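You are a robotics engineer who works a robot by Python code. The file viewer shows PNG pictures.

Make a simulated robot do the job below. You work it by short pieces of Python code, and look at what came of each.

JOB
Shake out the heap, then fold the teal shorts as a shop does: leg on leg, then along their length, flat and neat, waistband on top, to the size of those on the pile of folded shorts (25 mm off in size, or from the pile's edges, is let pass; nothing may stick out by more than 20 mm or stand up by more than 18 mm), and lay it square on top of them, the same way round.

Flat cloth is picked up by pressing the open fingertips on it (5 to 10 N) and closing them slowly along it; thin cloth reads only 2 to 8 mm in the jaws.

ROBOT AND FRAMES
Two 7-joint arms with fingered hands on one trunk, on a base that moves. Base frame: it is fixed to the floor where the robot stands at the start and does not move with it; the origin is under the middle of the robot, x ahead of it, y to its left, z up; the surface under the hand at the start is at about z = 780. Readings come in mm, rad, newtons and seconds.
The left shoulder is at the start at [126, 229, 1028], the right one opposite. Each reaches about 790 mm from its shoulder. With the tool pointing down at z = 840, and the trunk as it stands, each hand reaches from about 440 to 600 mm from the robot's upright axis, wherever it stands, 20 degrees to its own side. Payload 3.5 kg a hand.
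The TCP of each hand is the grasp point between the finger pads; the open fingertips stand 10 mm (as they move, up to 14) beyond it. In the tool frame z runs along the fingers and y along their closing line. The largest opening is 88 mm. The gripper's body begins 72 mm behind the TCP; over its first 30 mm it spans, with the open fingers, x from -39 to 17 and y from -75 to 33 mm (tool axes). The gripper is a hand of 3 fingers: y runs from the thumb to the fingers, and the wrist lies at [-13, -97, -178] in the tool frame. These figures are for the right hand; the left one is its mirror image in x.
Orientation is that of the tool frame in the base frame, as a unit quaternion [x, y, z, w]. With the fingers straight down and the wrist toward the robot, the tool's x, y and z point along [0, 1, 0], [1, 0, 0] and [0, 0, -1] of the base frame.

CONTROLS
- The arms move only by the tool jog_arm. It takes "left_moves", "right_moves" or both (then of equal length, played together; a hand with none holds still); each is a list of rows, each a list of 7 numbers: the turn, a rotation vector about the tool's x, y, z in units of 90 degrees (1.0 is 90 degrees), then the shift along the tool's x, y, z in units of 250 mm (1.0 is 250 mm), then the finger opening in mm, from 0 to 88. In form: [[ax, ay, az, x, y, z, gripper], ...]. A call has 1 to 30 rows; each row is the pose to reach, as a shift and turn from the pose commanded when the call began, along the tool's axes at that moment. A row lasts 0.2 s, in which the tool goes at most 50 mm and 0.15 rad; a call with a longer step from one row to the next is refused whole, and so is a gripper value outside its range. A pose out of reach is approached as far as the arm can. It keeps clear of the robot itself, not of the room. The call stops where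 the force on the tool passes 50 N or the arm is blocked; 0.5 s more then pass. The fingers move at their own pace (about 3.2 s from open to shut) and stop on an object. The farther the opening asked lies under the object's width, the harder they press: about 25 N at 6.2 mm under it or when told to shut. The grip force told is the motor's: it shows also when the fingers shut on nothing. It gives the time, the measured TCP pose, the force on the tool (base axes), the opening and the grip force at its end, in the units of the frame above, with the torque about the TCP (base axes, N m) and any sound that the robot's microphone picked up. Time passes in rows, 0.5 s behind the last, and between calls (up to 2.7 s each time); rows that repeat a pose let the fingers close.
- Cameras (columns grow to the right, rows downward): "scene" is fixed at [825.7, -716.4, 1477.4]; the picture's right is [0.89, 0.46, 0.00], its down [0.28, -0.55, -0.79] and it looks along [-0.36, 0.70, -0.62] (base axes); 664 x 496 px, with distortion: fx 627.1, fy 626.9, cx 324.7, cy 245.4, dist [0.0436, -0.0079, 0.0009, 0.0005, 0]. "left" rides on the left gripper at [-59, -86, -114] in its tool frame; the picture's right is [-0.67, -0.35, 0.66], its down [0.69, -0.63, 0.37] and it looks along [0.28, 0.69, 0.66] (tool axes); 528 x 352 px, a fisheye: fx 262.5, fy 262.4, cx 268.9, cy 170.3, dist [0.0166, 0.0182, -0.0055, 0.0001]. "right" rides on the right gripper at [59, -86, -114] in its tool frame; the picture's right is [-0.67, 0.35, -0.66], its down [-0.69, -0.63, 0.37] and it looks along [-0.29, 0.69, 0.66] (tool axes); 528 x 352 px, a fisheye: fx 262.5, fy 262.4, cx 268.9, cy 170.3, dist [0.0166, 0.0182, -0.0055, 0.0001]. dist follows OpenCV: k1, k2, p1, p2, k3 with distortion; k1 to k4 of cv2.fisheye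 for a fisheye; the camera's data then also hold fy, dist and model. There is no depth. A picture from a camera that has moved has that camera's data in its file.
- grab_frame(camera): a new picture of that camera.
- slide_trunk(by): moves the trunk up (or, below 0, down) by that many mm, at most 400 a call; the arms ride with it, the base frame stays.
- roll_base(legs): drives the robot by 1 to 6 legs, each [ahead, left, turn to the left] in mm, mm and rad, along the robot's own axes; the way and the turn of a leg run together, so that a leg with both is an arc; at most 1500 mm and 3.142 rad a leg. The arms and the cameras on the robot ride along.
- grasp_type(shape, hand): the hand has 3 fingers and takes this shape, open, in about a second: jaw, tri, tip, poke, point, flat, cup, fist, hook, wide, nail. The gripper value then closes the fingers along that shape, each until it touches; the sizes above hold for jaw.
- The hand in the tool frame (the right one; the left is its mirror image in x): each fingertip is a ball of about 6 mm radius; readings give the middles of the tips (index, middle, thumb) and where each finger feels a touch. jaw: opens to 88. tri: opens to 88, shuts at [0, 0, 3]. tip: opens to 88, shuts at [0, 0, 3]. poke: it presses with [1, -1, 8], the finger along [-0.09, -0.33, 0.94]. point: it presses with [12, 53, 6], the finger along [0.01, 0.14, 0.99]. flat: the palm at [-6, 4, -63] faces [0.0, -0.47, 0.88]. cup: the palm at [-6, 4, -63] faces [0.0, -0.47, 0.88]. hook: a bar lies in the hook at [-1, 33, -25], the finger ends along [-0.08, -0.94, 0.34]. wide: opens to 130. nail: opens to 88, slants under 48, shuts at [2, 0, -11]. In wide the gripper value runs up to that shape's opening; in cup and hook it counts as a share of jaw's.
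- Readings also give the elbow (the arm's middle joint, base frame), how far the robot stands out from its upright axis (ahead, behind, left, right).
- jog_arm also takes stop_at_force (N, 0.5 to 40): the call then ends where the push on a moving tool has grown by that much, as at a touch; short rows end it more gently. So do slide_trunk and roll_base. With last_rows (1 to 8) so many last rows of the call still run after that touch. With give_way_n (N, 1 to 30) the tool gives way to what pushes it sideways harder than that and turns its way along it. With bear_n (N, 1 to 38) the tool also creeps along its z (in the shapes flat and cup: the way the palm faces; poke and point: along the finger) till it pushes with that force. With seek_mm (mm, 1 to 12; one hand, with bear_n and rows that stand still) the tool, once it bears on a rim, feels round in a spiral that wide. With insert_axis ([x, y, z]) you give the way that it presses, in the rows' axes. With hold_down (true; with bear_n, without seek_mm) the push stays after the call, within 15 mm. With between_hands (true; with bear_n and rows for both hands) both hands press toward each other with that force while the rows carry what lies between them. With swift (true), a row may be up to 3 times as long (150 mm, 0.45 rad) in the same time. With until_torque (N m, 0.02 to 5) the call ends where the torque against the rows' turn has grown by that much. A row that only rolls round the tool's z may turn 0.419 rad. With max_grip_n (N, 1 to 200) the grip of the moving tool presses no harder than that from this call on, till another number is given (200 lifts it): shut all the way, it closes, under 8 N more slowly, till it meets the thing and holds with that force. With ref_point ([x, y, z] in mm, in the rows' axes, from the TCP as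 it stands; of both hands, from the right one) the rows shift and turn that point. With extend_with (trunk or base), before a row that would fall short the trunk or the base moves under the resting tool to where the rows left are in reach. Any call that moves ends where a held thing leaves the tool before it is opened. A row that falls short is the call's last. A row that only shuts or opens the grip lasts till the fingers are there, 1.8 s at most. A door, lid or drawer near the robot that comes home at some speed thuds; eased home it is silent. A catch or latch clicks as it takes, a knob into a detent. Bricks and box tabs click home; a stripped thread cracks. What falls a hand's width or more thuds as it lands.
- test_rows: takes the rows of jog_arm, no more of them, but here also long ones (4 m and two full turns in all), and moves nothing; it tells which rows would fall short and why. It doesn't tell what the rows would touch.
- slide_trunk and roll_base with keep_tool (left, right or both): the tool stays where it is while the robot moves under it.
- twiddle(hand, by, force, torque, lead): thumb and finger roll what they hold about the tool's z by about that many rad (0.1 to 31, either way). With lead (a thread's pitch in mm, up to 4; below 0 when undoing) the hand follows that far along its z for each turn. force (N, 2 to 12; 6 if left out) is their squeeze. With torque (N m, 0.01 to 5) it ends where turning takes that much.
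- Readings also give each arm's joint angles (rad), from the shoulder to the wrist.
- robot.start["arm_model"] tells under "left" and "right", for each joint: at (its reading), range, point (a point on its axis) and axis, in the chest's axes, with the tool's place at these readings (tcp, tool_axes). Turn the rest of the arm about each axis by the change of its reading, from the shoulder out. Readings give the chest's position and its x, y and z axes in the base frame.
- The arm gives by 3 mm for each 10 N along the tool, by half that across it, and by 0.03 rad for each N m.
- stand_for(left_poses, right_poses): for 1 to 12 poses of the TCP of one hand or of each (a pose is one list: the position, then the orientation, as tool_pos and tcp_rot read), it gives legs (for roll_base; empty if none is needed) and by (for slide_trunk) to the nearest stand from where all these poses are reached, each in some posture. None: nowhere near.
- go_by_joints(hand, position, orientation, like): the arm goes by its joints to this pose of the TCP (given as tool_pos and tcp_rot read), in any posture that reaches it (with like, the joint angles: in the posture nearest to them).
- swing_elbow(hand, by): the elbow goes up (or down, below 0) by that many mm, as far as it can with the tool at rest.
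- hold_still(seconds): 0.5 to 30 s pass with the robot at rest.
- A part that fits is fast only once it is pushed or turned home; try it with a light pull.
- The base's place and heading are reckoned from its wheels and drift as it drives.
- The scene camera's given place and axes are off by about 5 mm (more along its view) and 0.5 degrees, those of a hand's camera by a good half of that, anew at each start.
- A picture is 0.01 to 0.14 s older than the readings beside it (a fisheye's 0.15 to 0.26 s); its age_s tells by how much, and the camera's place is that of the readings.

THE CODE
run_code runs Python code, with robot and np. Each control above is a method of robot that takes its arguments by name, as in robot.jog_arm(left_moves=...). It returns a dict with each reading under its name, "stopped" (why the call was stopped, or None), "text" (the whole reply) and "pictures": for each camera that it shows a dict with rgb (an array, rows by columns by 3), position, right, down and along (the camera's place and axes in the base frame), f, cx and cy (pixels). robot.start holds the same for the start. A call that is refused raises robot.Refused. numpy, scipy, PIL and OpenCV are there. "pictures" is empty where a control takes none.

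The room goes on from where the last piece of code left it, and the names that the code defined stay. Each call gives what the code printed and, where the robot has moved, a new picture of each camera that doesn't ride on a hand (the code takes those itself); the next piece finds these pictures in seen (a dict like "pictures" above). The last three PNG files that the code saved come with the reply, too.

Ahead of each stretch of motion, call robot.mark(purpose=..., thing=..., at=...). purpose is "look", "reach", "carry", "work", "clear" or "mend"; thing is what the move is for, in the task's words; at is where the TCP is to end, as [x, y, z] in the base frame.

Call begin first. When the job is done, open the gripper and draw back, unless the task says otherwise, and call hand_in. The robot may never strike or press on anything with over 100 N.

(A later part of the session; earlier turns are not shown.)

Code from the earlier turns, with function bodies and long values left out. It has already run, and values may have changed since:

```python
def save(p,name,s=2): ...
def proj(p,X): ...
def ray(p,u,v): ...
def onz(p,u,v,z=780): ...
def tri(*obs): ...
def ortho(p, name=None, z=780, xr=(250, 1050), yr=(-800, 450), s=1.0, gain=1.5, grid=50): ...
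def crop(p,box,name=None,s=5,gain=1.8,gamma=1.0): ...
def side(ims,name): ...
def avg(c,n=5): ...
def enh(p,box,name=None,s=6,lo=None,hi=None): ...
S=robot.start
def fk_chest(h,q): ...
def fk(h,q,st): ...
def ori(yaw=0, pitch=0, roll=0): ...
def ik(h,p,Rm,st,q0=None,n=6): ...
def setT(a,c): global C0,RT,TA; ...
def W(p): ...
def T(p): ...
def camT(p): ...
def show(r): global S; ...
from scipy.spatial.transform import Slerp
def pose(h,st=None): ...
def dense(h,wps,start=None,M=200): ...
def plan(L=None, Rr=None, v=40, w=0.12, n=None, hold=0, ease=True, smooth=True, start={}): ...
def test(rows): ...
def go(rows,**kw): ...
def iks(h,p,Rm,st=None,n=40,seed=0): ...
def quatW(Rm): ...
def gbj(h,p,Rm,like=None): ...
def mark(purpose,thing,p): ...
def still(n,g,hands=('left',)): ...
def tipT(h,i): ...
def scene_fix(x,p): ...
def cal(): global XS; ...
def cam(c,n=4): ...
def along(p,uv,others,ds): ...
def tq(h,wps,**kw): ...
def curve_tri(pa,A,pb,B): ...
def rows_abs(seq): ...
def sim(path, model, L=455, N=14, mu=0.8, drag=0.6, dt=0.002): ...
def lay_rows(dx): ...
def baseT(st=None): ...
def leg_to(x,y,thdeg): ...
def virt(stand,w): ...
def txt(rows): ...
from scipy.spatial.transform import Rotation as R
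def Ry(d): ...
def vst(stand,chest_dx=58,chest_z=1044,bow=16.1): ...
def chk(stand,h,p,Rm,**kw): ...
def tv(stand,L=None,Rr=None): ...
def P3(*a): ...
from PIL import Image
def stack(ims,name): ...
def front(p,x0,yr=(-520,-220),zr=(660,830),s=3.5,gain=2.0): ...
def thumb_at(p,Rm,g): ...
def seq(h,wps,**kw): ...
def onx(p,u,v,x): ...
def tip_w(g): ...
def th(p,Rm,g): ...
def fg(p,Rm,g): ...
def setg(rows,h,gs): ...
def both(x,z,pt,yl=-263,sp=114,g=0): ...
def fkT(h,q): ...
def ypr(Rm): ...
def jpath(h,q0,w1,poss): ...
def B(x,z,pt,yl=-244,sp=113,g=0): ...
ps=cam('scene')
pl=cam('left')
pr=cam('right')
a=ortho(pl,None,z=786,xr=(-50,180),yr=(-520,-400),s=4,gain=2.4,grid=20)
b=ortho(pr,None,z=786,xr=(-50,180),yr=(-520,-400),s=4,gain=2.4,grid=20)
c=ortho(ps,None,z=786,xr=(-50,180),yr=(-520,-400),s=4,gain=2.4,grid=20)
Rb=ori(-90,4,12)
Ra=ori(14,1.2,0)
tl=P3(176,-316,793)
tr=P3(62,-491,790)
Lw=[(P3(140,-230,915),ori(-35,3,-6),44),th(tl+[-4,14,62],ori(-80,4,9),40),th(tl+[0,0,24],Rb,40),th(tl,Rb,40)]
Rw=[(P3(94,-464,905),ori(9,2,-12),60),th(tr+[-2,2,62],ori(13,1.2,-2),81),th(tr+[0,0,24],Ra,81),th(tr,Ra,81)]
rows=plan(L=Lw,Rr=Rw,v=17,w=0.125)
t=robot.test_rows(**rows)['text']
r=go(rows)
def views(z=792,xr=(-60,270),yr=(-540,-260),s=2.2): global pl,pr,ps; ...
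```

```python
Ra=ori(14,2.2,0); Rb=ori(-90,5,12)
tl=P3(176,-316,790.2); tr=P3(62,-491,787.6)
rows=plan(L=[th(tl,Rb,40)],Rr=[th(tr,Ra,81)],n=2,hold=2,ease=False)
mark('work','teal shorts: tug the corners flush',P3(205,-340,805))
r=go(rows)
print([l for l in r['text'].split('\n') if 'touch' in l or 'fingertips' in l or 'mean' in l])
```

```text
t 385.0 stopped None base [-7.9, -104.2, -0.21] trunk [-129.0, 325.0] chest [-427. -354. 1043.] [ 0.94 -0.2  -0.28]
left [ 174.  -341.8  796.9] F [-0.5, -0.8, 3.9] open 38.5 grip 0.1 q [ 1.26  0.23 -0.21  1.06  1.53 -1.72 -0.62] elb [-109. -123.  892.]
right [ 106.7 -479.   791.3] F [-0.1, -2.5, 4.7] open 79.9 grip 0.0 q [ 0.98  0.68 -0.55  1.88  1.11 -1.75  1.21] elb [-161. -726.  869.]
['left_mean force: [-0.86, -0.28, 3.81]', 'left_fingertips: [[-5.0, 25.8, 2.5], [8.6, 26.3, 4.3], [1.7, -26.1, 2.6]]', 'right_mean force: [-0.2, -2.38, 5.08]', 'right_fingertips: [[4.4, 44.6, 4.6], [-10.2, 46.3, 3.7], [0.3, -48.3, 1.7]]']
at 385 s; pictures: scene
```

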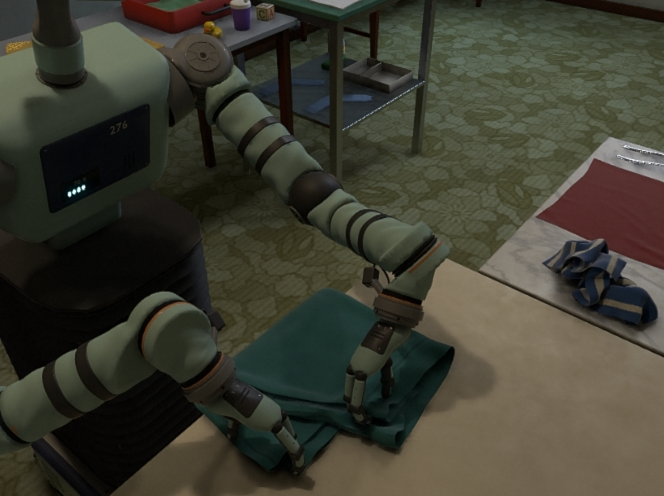

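```python
print(r['text'])
for h in ('left','right'):
    p,Rm=pose(h); print(h,[(p+Rm@np.array(v)).round(1).tolist() for v in r[h+'_fingertips']], np.round(ypr(Rm),1))
views()
```

```text
time: 385.0
left_tool_pos: [633.5, -229.7, 796.9]
left_tcp_rot: [0.988, -0.109, 0.101, 0.051]
left_ft_force: [-0.5, -0.8, 3.9]
left_mean force: [-0.86, -0.28, 3.81]
left_ft_torque: [0.4, -0.09, -0.07]
left_opening: 38.5
left_gripper_force: 0.1
left_shape: wide
left_fingertips: [[-5.0, 25.8, 2.5], [8.6, 26.3, 4.3], [1.7, -26.1, 2.6]]
left_joint angles: [1.257, 0.227, -0.208, 1.061, 1.534, -1.716, -0.623]
left_elbow: [403.0, 43.0, 892.0]
right_tool_pos: [538.9, -349.7, 791.3]
right_tcp_rot: [0.693, 0.72, 0.011, 0.011]
right_ft_force: [-0.1, -2.5, 4.7]
right_mean force: [-0.2, -2.38, 5.08]
right_ft_torque: [0.08, 0.06, 0.08]
right_opening: 79.9
right_gripper_force: 0.0
right_shape: jaw
right_fingertips: [[4.4, 44.6, 4.6], [-10.2, 46.3, 3.7], [0.3, -48.3, 1.7]]
right_joint angles: [0.977, 0.684, -0.552, 1.876, 1.114, -1.749, 1.206]
right_elbow: [225.0, -535.0, 869.0]
left joints allow a turn about the tool's z of: [0.524, -2.094]
right joints allow a turn about the tool's z of: [1.571, -2.967]
trunk travel left (down, up): [-129.0, 325.0]
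robot x, y, heading: [-7.9, -104.2, -0.21]
stands out: [690.0, 250.0, 300.0, 450.0]
chest position: [43.2, -115.5, 1043.3]
chest axes: [[0.9396, -0.1993, -0.2783], [0.2077, 0.9782, 0.0007], [0.2721, -0.0584, 0.9605]]
left [[169.2, -367.7, 795.4], [182.9, -368.4, 796.6], [176.7, -316.0, 792.7]] [-90.    4.6  12.2]
right [[148.9, -463.7, 788.1], [154.1, -477.4, 789.0], [59.9, -490.6, 788.1]] [14.3  1.8 -0. ]
at 385 s; pictures: b.png, a.png, c.png
```

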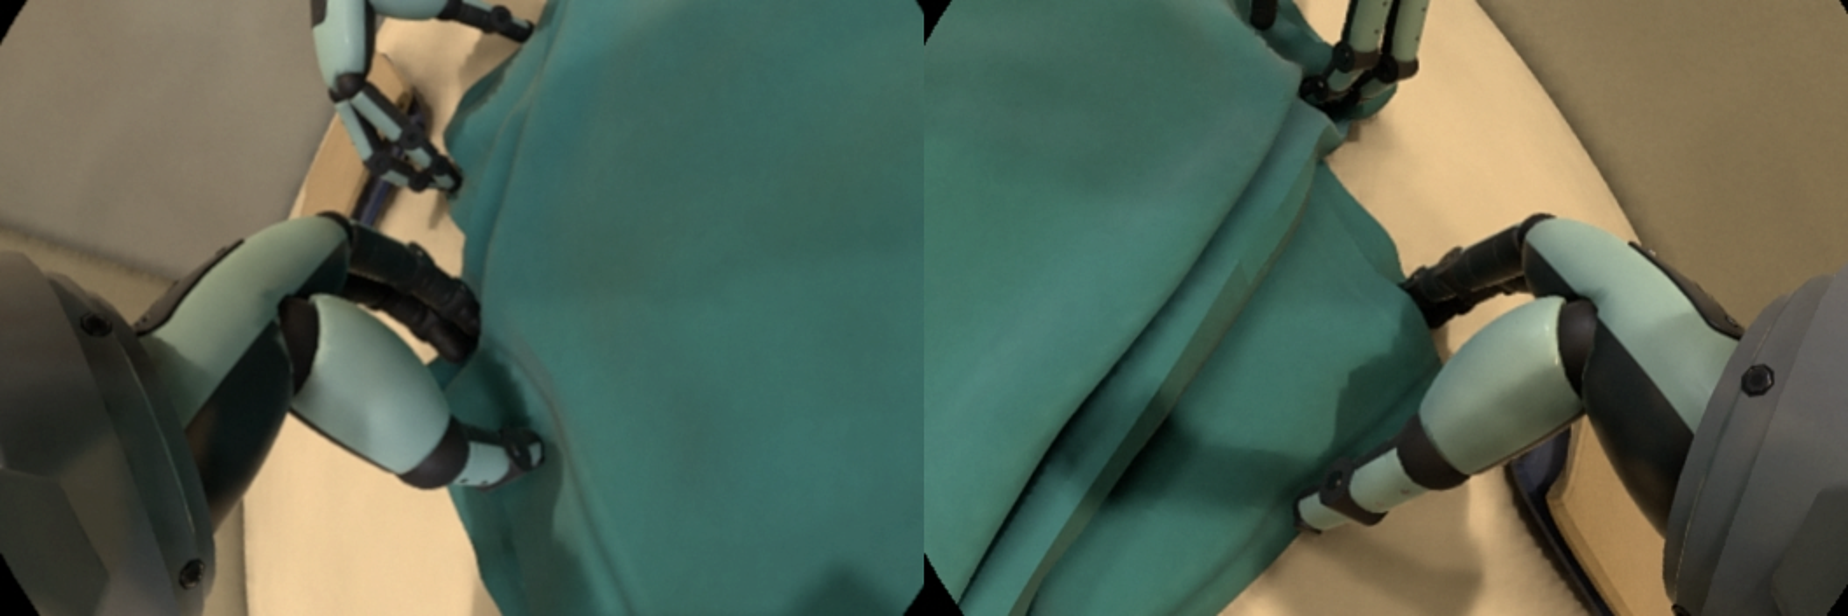

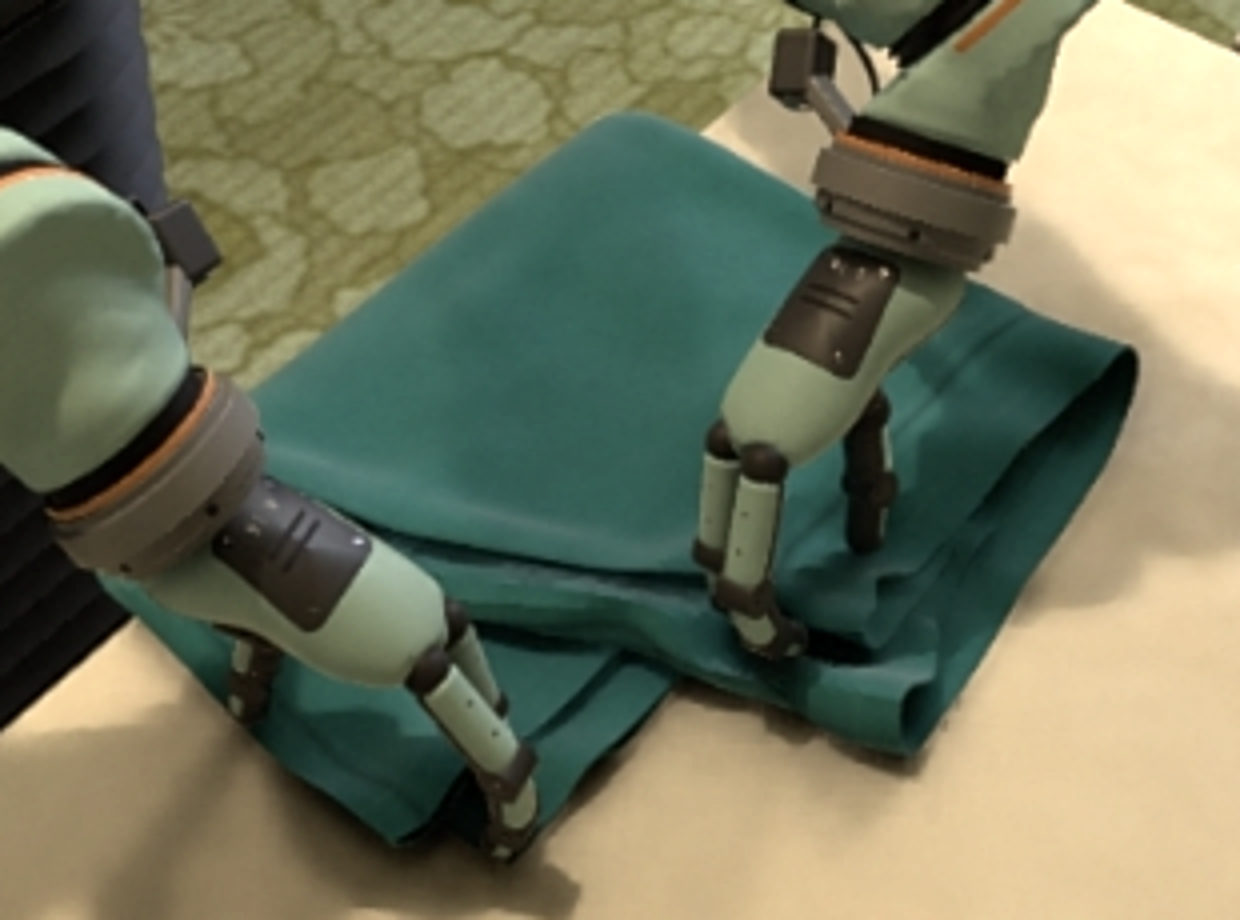

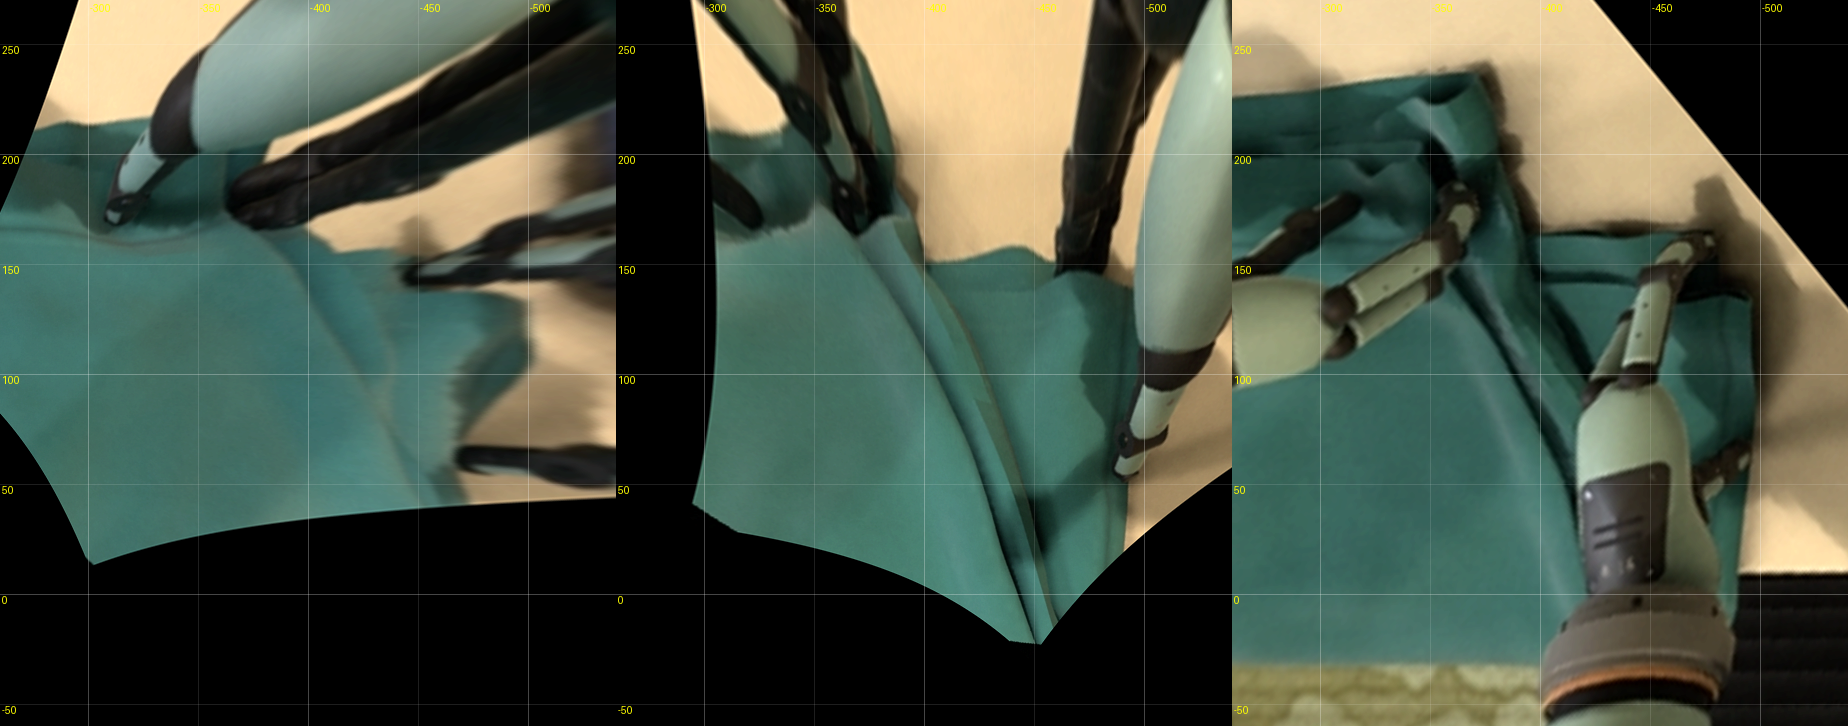

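```python
pL,RL_=pose('left'); pR,RR_=pose('right')
tl=th(pL,RL_,40)[0]; tl=pL+RL_@np.array([0,-26,3.]); fr=pR+RR_@np.array([2,81/2+5.5,2.6])
Lw=[];Rw=[]
gl=[36,31,26,21,16,11,6,2,0,0,0]; gr=[78,74,70,66,62,58,55,54,54,54,54]
for a,b in zip(gl,gr):
    ga=max(a,3); pt=np.degrees(np.arcsin(4.1/(ga+12)))
    p_,R_,_=th(tl,RL_@R.from_euler('x',-(pt-4.5),degrees=True).as_matrix(),ga); Lw.append((p_,R_,a))
    Rw.append(fg(fr,RR_,b))
print([np.round(w_[0],1).tolist() for w_ in (Lw[0],Lw[-1],Rw[0],Rw[-1])],np.round(ypr(Lw[-1][1])))
rows=rows_abs({'left':Lw,'right':Rw})
t=robot.test_rows(**rows)['text'].split('\n')[0]; print(t)
assert 'short' not in t
r=go(rows)
for h in ('left','right'):
    p,Rm=pose(h); print(h,[(p+Rm@np.array(v)).round(1).tolist() for v in r[h+'_fingertips']], np.round(ypr(Rm),1))
print([l for l in r['text'].split('\n') if 'touch' in l or 'mean' in l])
views()
```

```text
[[174.0, -339.8, 796.9], [174.0, -322.5, 796.8], [108.1, -478.6, 791.4], [119.7, -475.7, 792.1]] [-90.  16.  12.]
every row is in reach
t 387.7 stopped None base [-7.9, -104.2, -0.21] trunk [-129.0, 325.0] chest [-427. -354. 1043.] [ 0.94 -0.2  -0.28]
left [ 175.  -321.8  796. ] F [-0.1, -1.0, 0.2] open 7.2 grip 24.7 q [ 1.19  0.25 -0.09  1.04  1.7  -1.7  -0.78] elb [-117. -107.  878.]
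right [ 119.7 -475.8  791.9] F [0.4, -0.6, 0.6] open 53.3 grip 0.1 q [ 1.    0.67 -0.56  1.82  1.1  -1.72  1.18] elb [-156. -720.  872.]
left [[172.0, -332.5, 796.1], [183.9, -330.8, 797.1], [173.8, -319.8, 796.3]] [-89.9  16.2  11.8]
right [[150.7, -462.4, 789.9], [154.0, -476.5, 789.6], [86.9, -484.3, 788.6]] [14.3  2.  -0.1]
['left_mean force: [-0.27, -0.81, 0.38]', 'right_mean force: [0.45, -0.64, 0.67]']
at 388 s; pictures: scene, b.png, a.png, c.png
```

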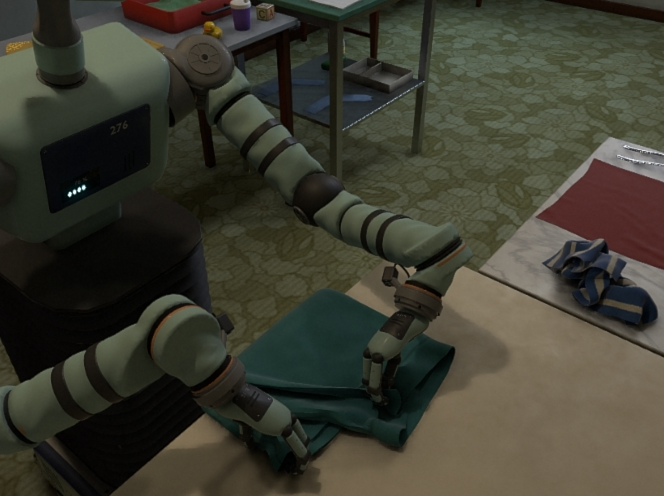

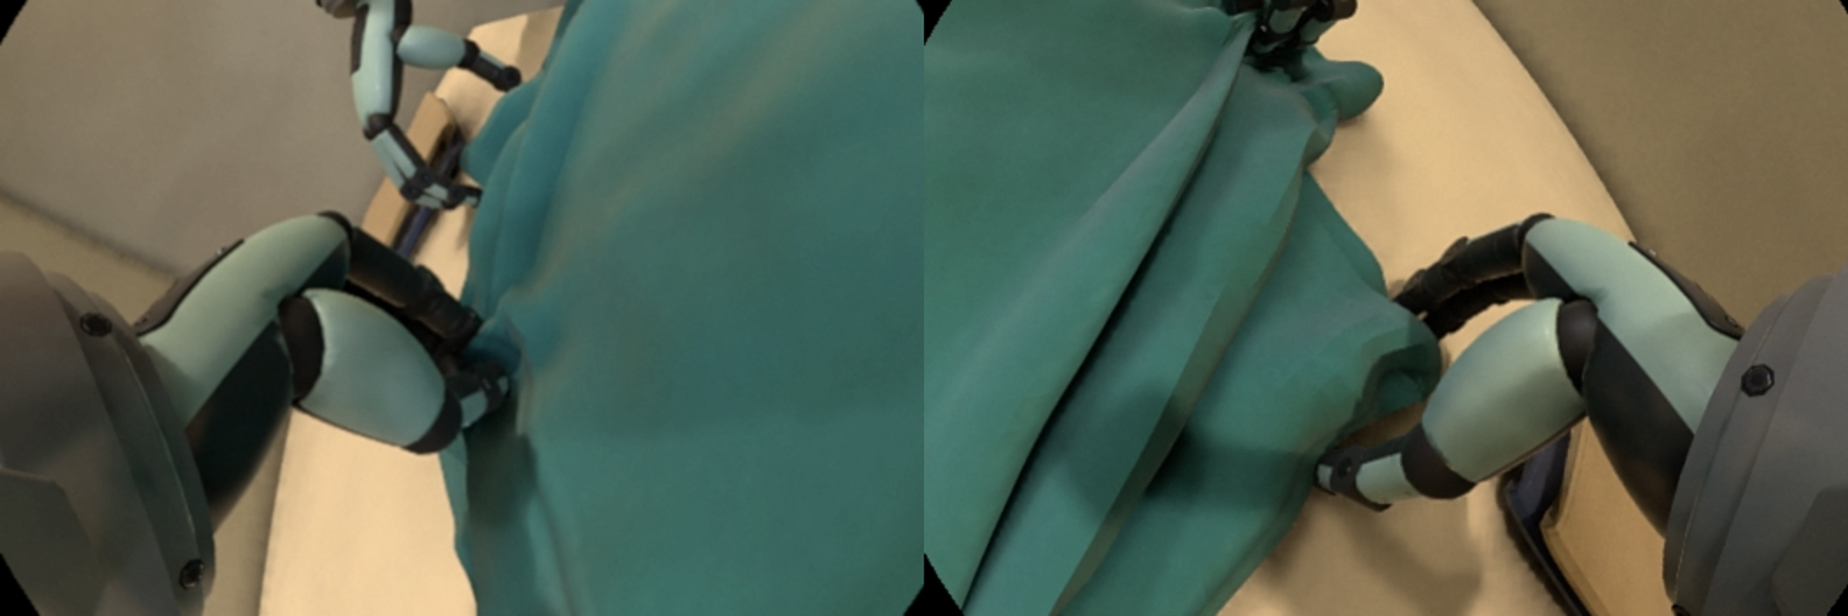

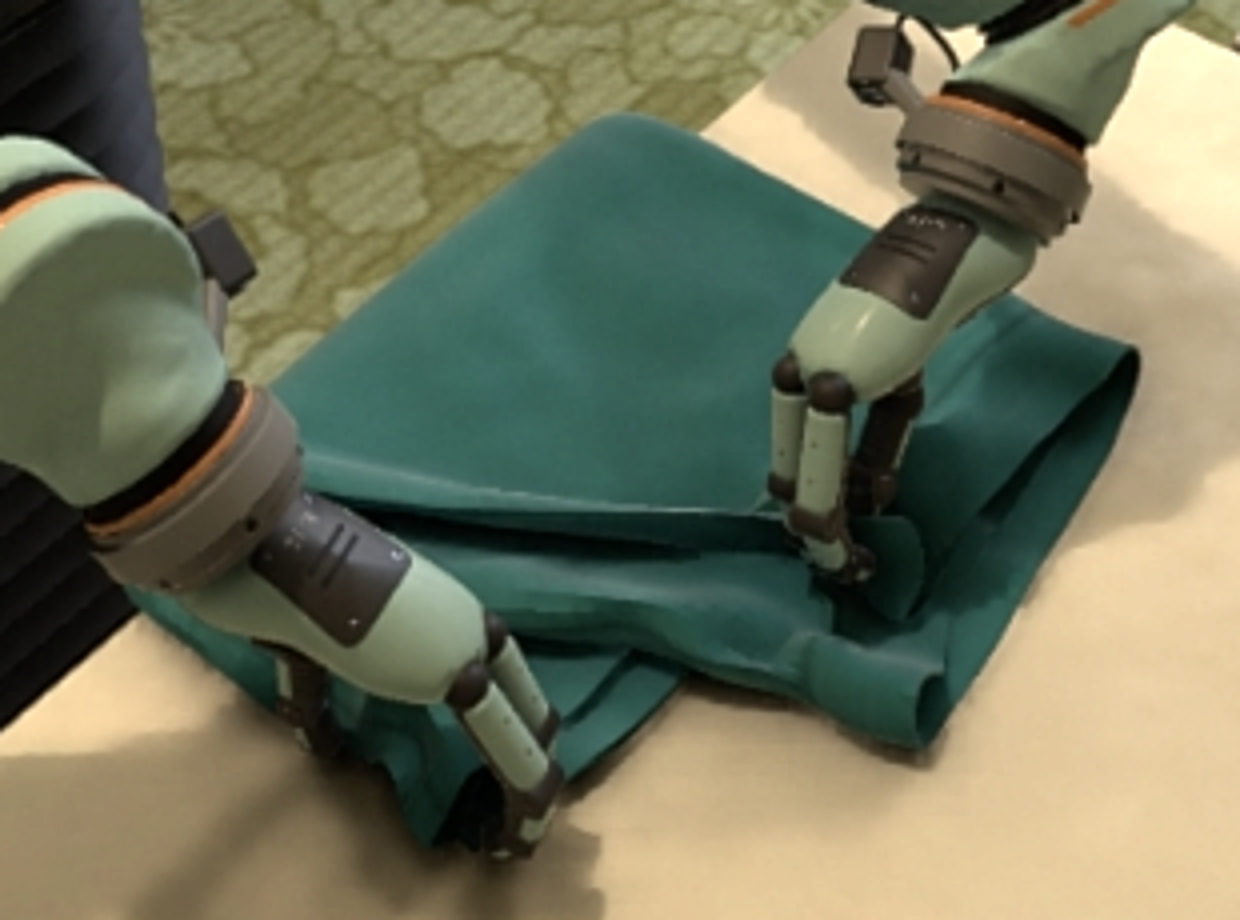

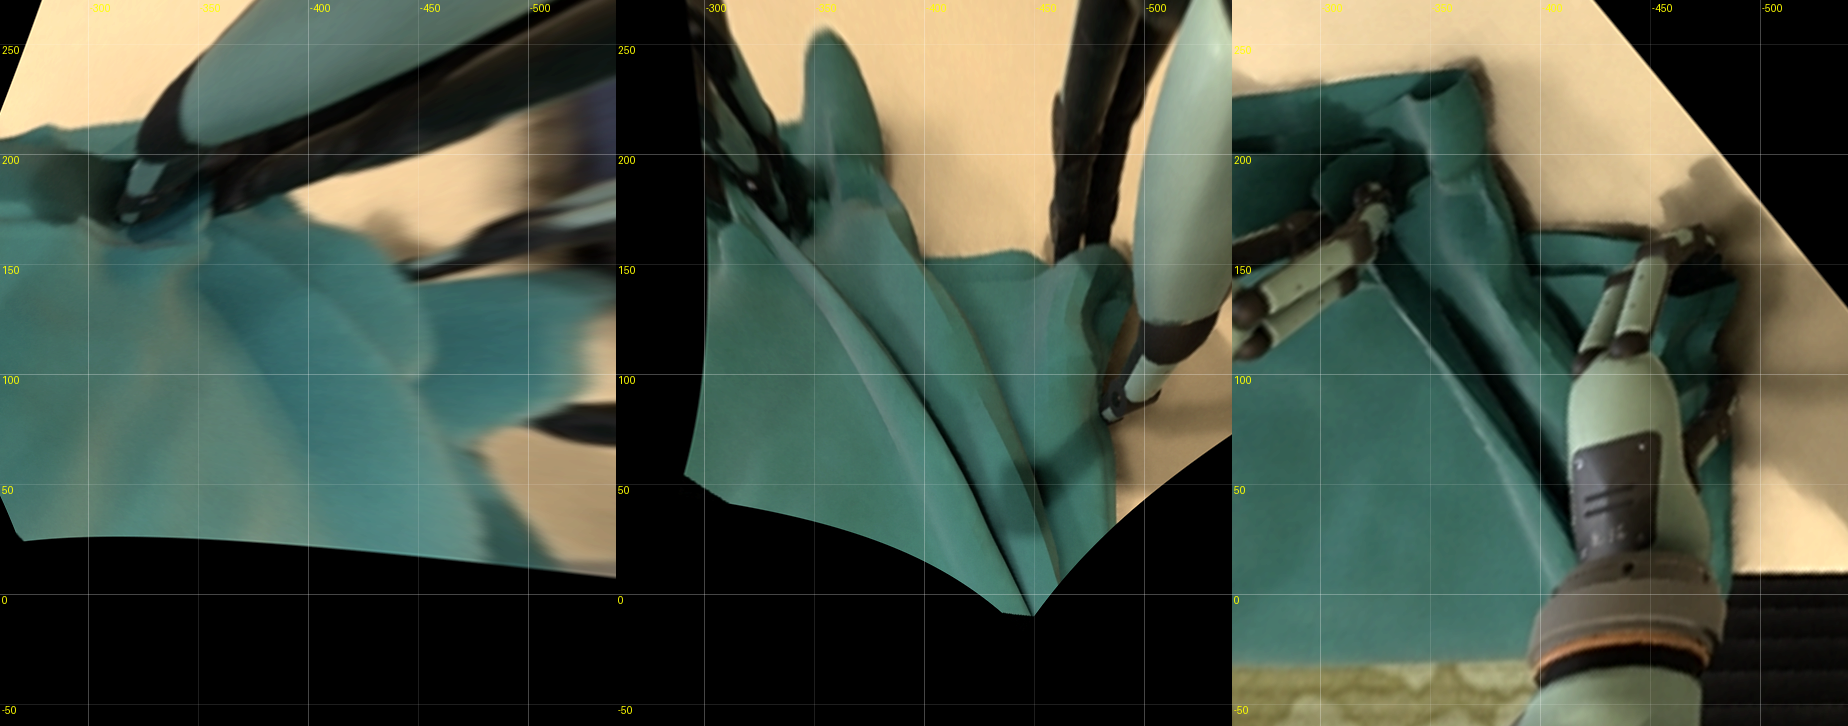

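```python
pL,RL_=pose('left'); pR,RR_=pose('right')
tr=pR+RR_@np.array([0,-33,3.])
Lw=[(pL+[3,-1,9],RL_,0),(pL+[14,-8,14],RL_,0),(pL+[26,-16,11],RL_,0)]
Rw=[th(tr+[0,0,-0.6],RR_@R.from_euler('x',-8,degrees=True).as_matrix(),54),th(tr+[1,0,-0.8],RR_@R.from_euler('x',-16,degrees=True).as_matrix(),54),th(tr+[2,0,-0.8],RR_@R.from_euler('x',-24,degrees=True).as_matrix(),54)]
rows=plan(L=Lw,Rr=Rw,v=6,w=0.07)
t=robot.test_rows(**rows)['text'].split('\n')[0]; print(len(rows['left_moves']),t)
assert 'short' not in t
r=go(rows)
for h in ('left','right'):
    p,Rm=pose(h); print(h,[(p+Rm@np.array(v)).round(1).tolist() for v in r[h+'_fingertips']], np.round(ypr(Rm),1))
views(yr=(-520,-180),s=1.8)
```

```text
9 every row is in reach
t 390.1 stopped None base [-7.9, -104.2, -0.21] trunk [-129.0, 325.0] chest [-427. -354. 1043.] [ 0.94 -0.2  -0.28]
left [ 200.5 -337.9  806.4] F [-2.4, 0.4, -0.4] open 7.2 grip 24.9 q [ 1.33  0.22 -0.08  0.81  1.67 -1.65 -0.89] elb [ -97. -127.  913.]
right [ 116.3 -477.3  805.5] F [1.0, -1.2, 4.3] open 54.0 grip 0.1 q [ 0.77  0.7  -0.53  2.04  0.55 -1.32  1.14] elb [-212. -745.  834.]
left [[197.4, -348.6, 806.5], [209.4, -346.9, 807.5], [199.3, -335.9, 806.7]] [-89.9  16.2  11.8]
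right [[145.4, -464.5, 817.1], [148.9, -478.5, 816.7], [88.4, -484.4, 789.2]] [14.3 25.8  0. ]
at 390 s; pictures: scene, b.png, a.png, c.png
```

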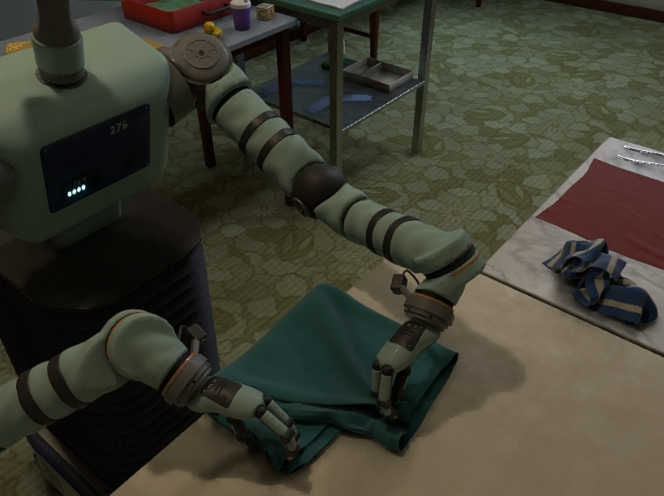

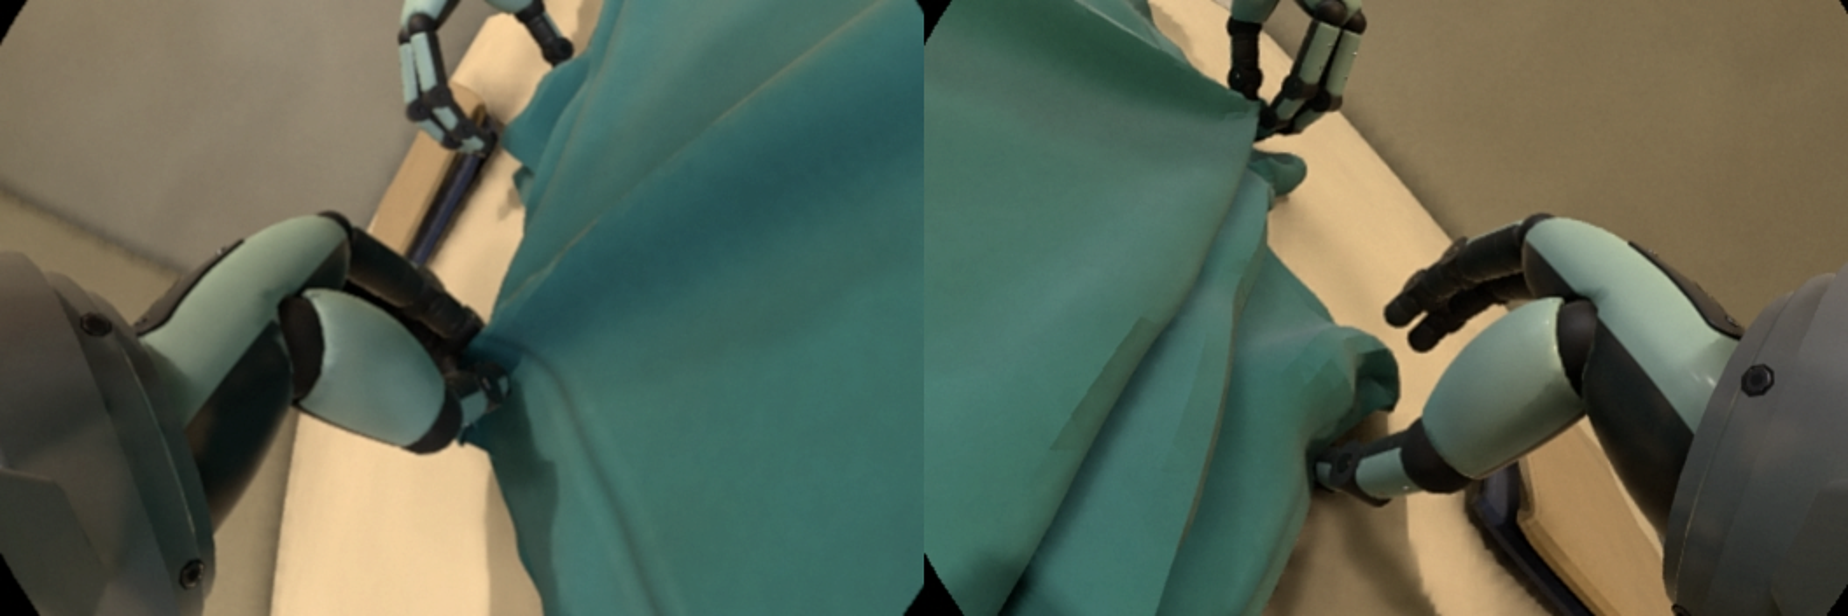

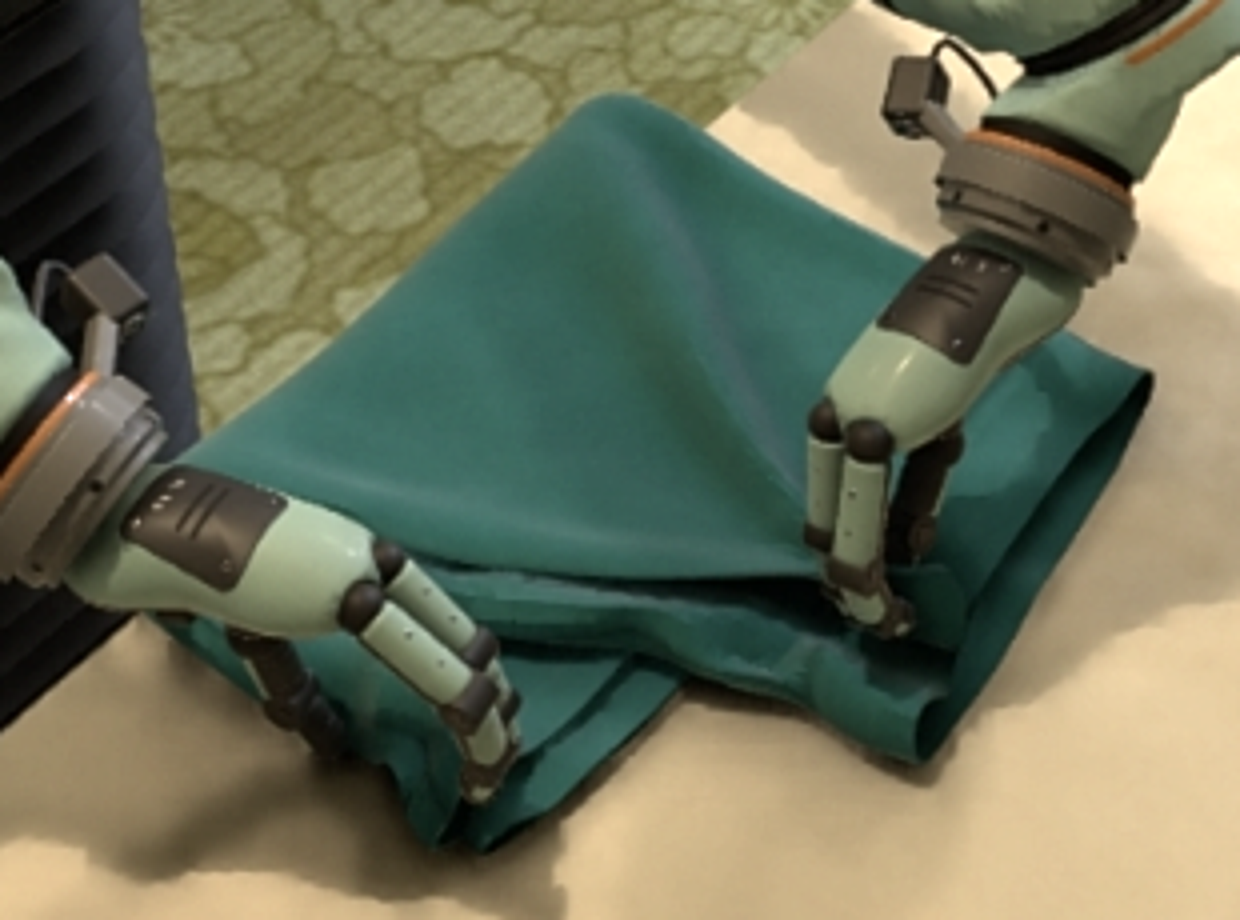

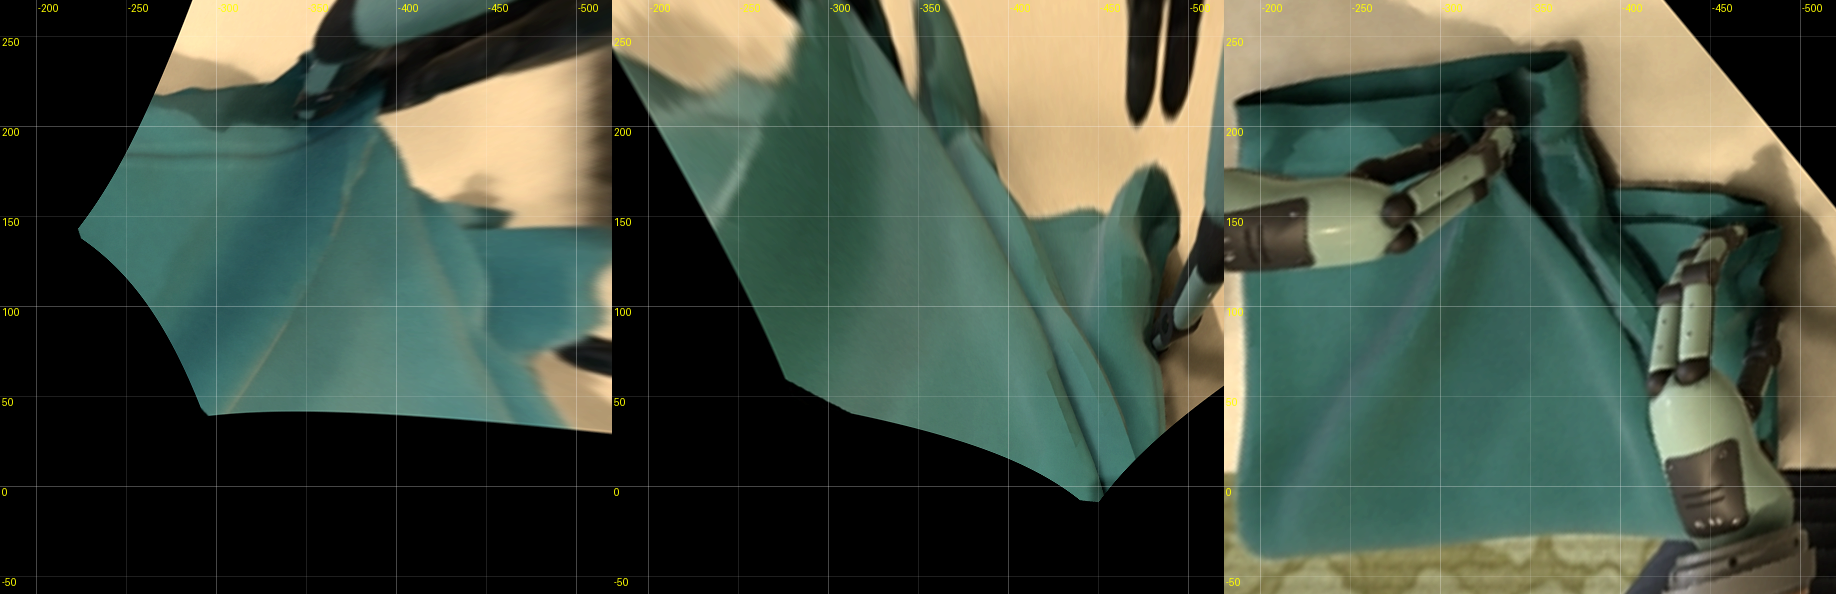

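```python
pL,RL_=pose('left'); pR,RR_=pose('right')
Lw=[(pL+[1,-1,-1],RL_,9),(pL+[1,-1,-1],RL_,14),(pL+[1,-1,0],RL_,19),(pL+[1,-1,2],RL_,24),(pL+[1,-1,6],RL_,29),(pL+[1,0,14],RL_,33),(pL+[0,3,27],RL_,35),(pL+[-3,11,41],RL_,35),(pL+[-7,26,52],RL_,35),(pL+[-11,46,58],RL_,35),(pL+[-14,64,60],RL_,35),(pL+[-15,72,60],RL_,35)]
Rw=[(pR,RR_,54)]*4+[(pR+[0,0,3],RR_,54),(pR+[0,-1,10],RR_,54),(pR+[-2,-3,22],RR_,54),(pR+[-7,-5,38],RR_,54),(pR+[-15,-7,56],RR_,54),(pR+[-24,-8,72],RR_,54),(pR+[-31,-8,83],RR_,54),(pR+[-34,-8,87],RR_,54)]
rows=rows_abs({'left':Lw,'right':Rw})
t=robot.test_rows(**rows)['text'].split('\n')[0]; print(len(rows['left_moves']),t)
assert 'short' not in t
mark('clear','teal shorts',Lw[-1][0])
r=go(rows)
views(yr=(-520,-180),s=1.8)
```

```text
12 every row is in reach
t 393.6 stopped None base [-7.9, -104.2, -0.21] trunk [-129.0, 325.0] chest [-426. -354. 1043.] [ 0.94 -0.2  -0.28]
left [ 185.5 -265.9  866.3] F [-0.8, -0.8, -0.6] open 33.5 grip 0.1 q [ 1.27  0.39 -0.05  1.06  1.88 -1.89 -0.64] elb [-101.  -74.  912.]
right [  82.6 -485.4  890.9] F [2.8, -1.2, 0.0] open 55.4 grip 0.0 q [ 0.85  0.75 -0.4   2.26  0.84 -1.67  1.25] elb [-192. -754.  859.]
at 394 s; pictures: scene, b.png, a.png, c.png
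```

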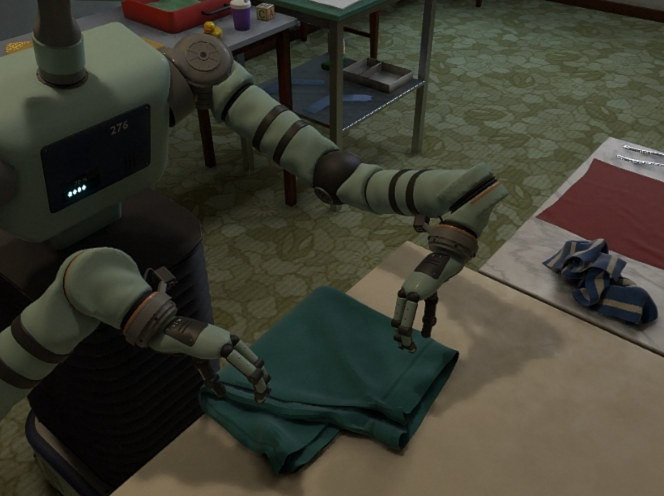

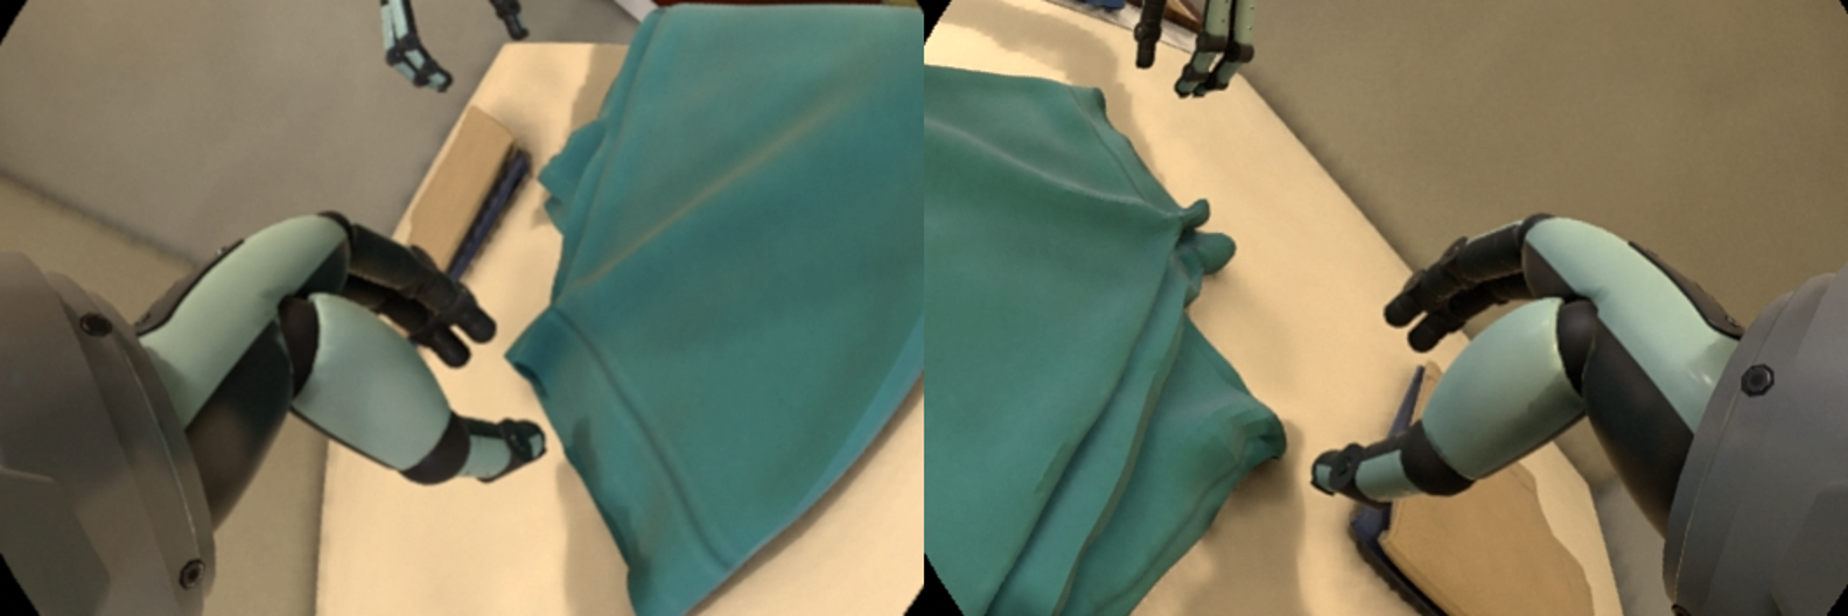

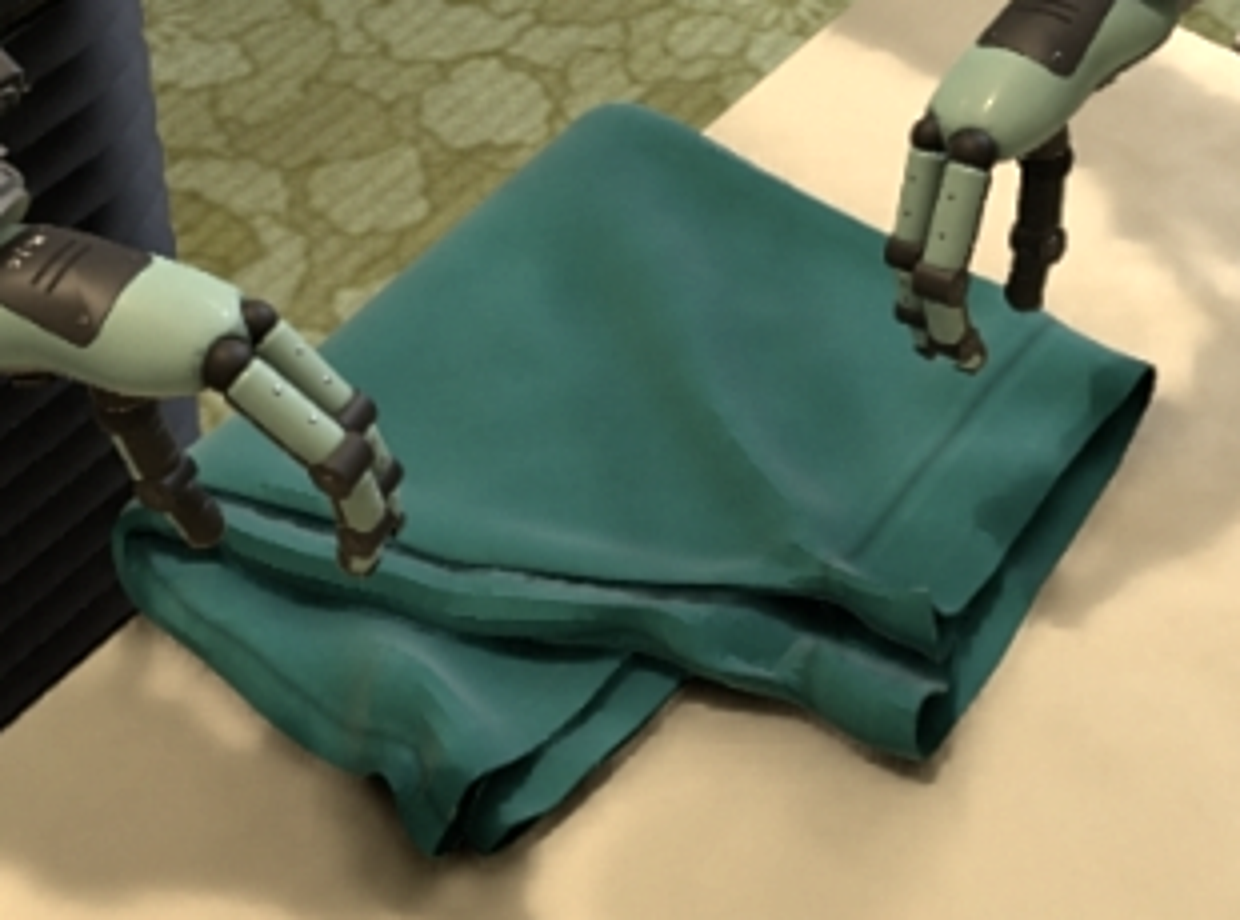

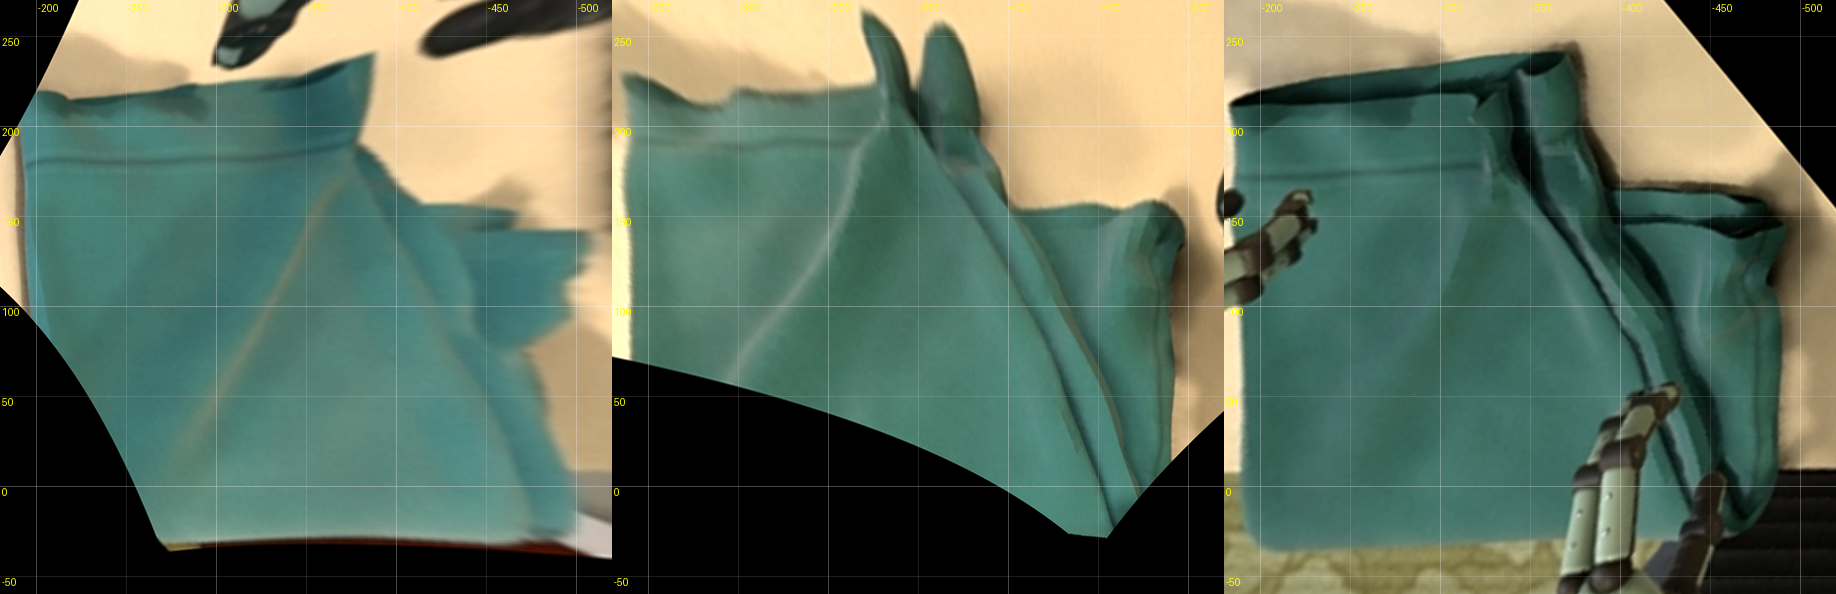

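```python
pL,RL_=pose('left')
Rb=ori(-80,16,8)
t0=P3(194,-232,790)
Lw=[th(t0+[-4,-3,50],ori(-87,16,11),35),th(t0+[-1,0,24],ori(-83,16,9),35),th(t0+[0,0,9],Rb,35),th(t0+[0,0,2],Rb,35),th(t0,Rb,35),th(t0+[2,0,0],Rb,35),th(t0+[6,0,0],Rb,35),th(t0+[11,0,0],Rb,35),th(t0+[15,0,0],Rb,35),th(t0+[18,0,0],Rb,35),th(t0+[19,0,1],Rb,35),th(t0+[19,0,9],Rb,35),th(t0+[18,0,26],Rb,35)]
pe=P3(82,-215,890); Re=ori(-10,26,0); ps_=Lw[-1][0]; Sl=Slerp([0,1],R.from_matrix([Rb,Re]))
ww=np.array([.5,.85,1,1,1,1,1,1,1,1,.75,.4]); u=np.cumsum(ww)/ww.sum()
for a in u:
    p=ps_+(pe-ps_)*a; p[2]=ps_[2]+(pe[2]-ps_[2])*(1-(1-a)**3); p[0]=ps_[0]+(pe[0]-ps_[0])*a**1.3
    Lw.append((p,Sl(a).as_matrix(),35+20*a))
rows=rows_abs({'left':Lw})
t=robot.test_rows(**rows)['text'].split('\n')[0]; print(len(rows['left_moves']),t)
assert 'short' not in t
mark('work','teal shorts: smooth the waistband square',t0+[19,-20,10])
r=go(rows)
views(yr=(-520,-180),s=1.8)
```

```text
25 every row is in reach
t 399.2 stopped None base [-7.9, -104.2, -0.21] trunk [-129.0, 325.0] chest [-427. -354. 1044.] [ 0.94 -0.2  -0.28]
left [  81.7 -213.5  889.4] F [1.0, -2.2, 1.2] open 56.2 grip 0.0 q [ 0.72  0.21 -0.1   2.26  0.67 -1.88  0.84] elb [-226.  -81.  777.]
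right [  83.1 -484.9  890.7] F [1.2, -1.6, 0.7] open 55.4 grip 0.1 q [ 0.85  0.75 -0.4   2.26  0.84 -1.66  1.25] elb [-192. -754.  859.]
at 399 s; pictures: scene, b.png, a.png, c.png
```

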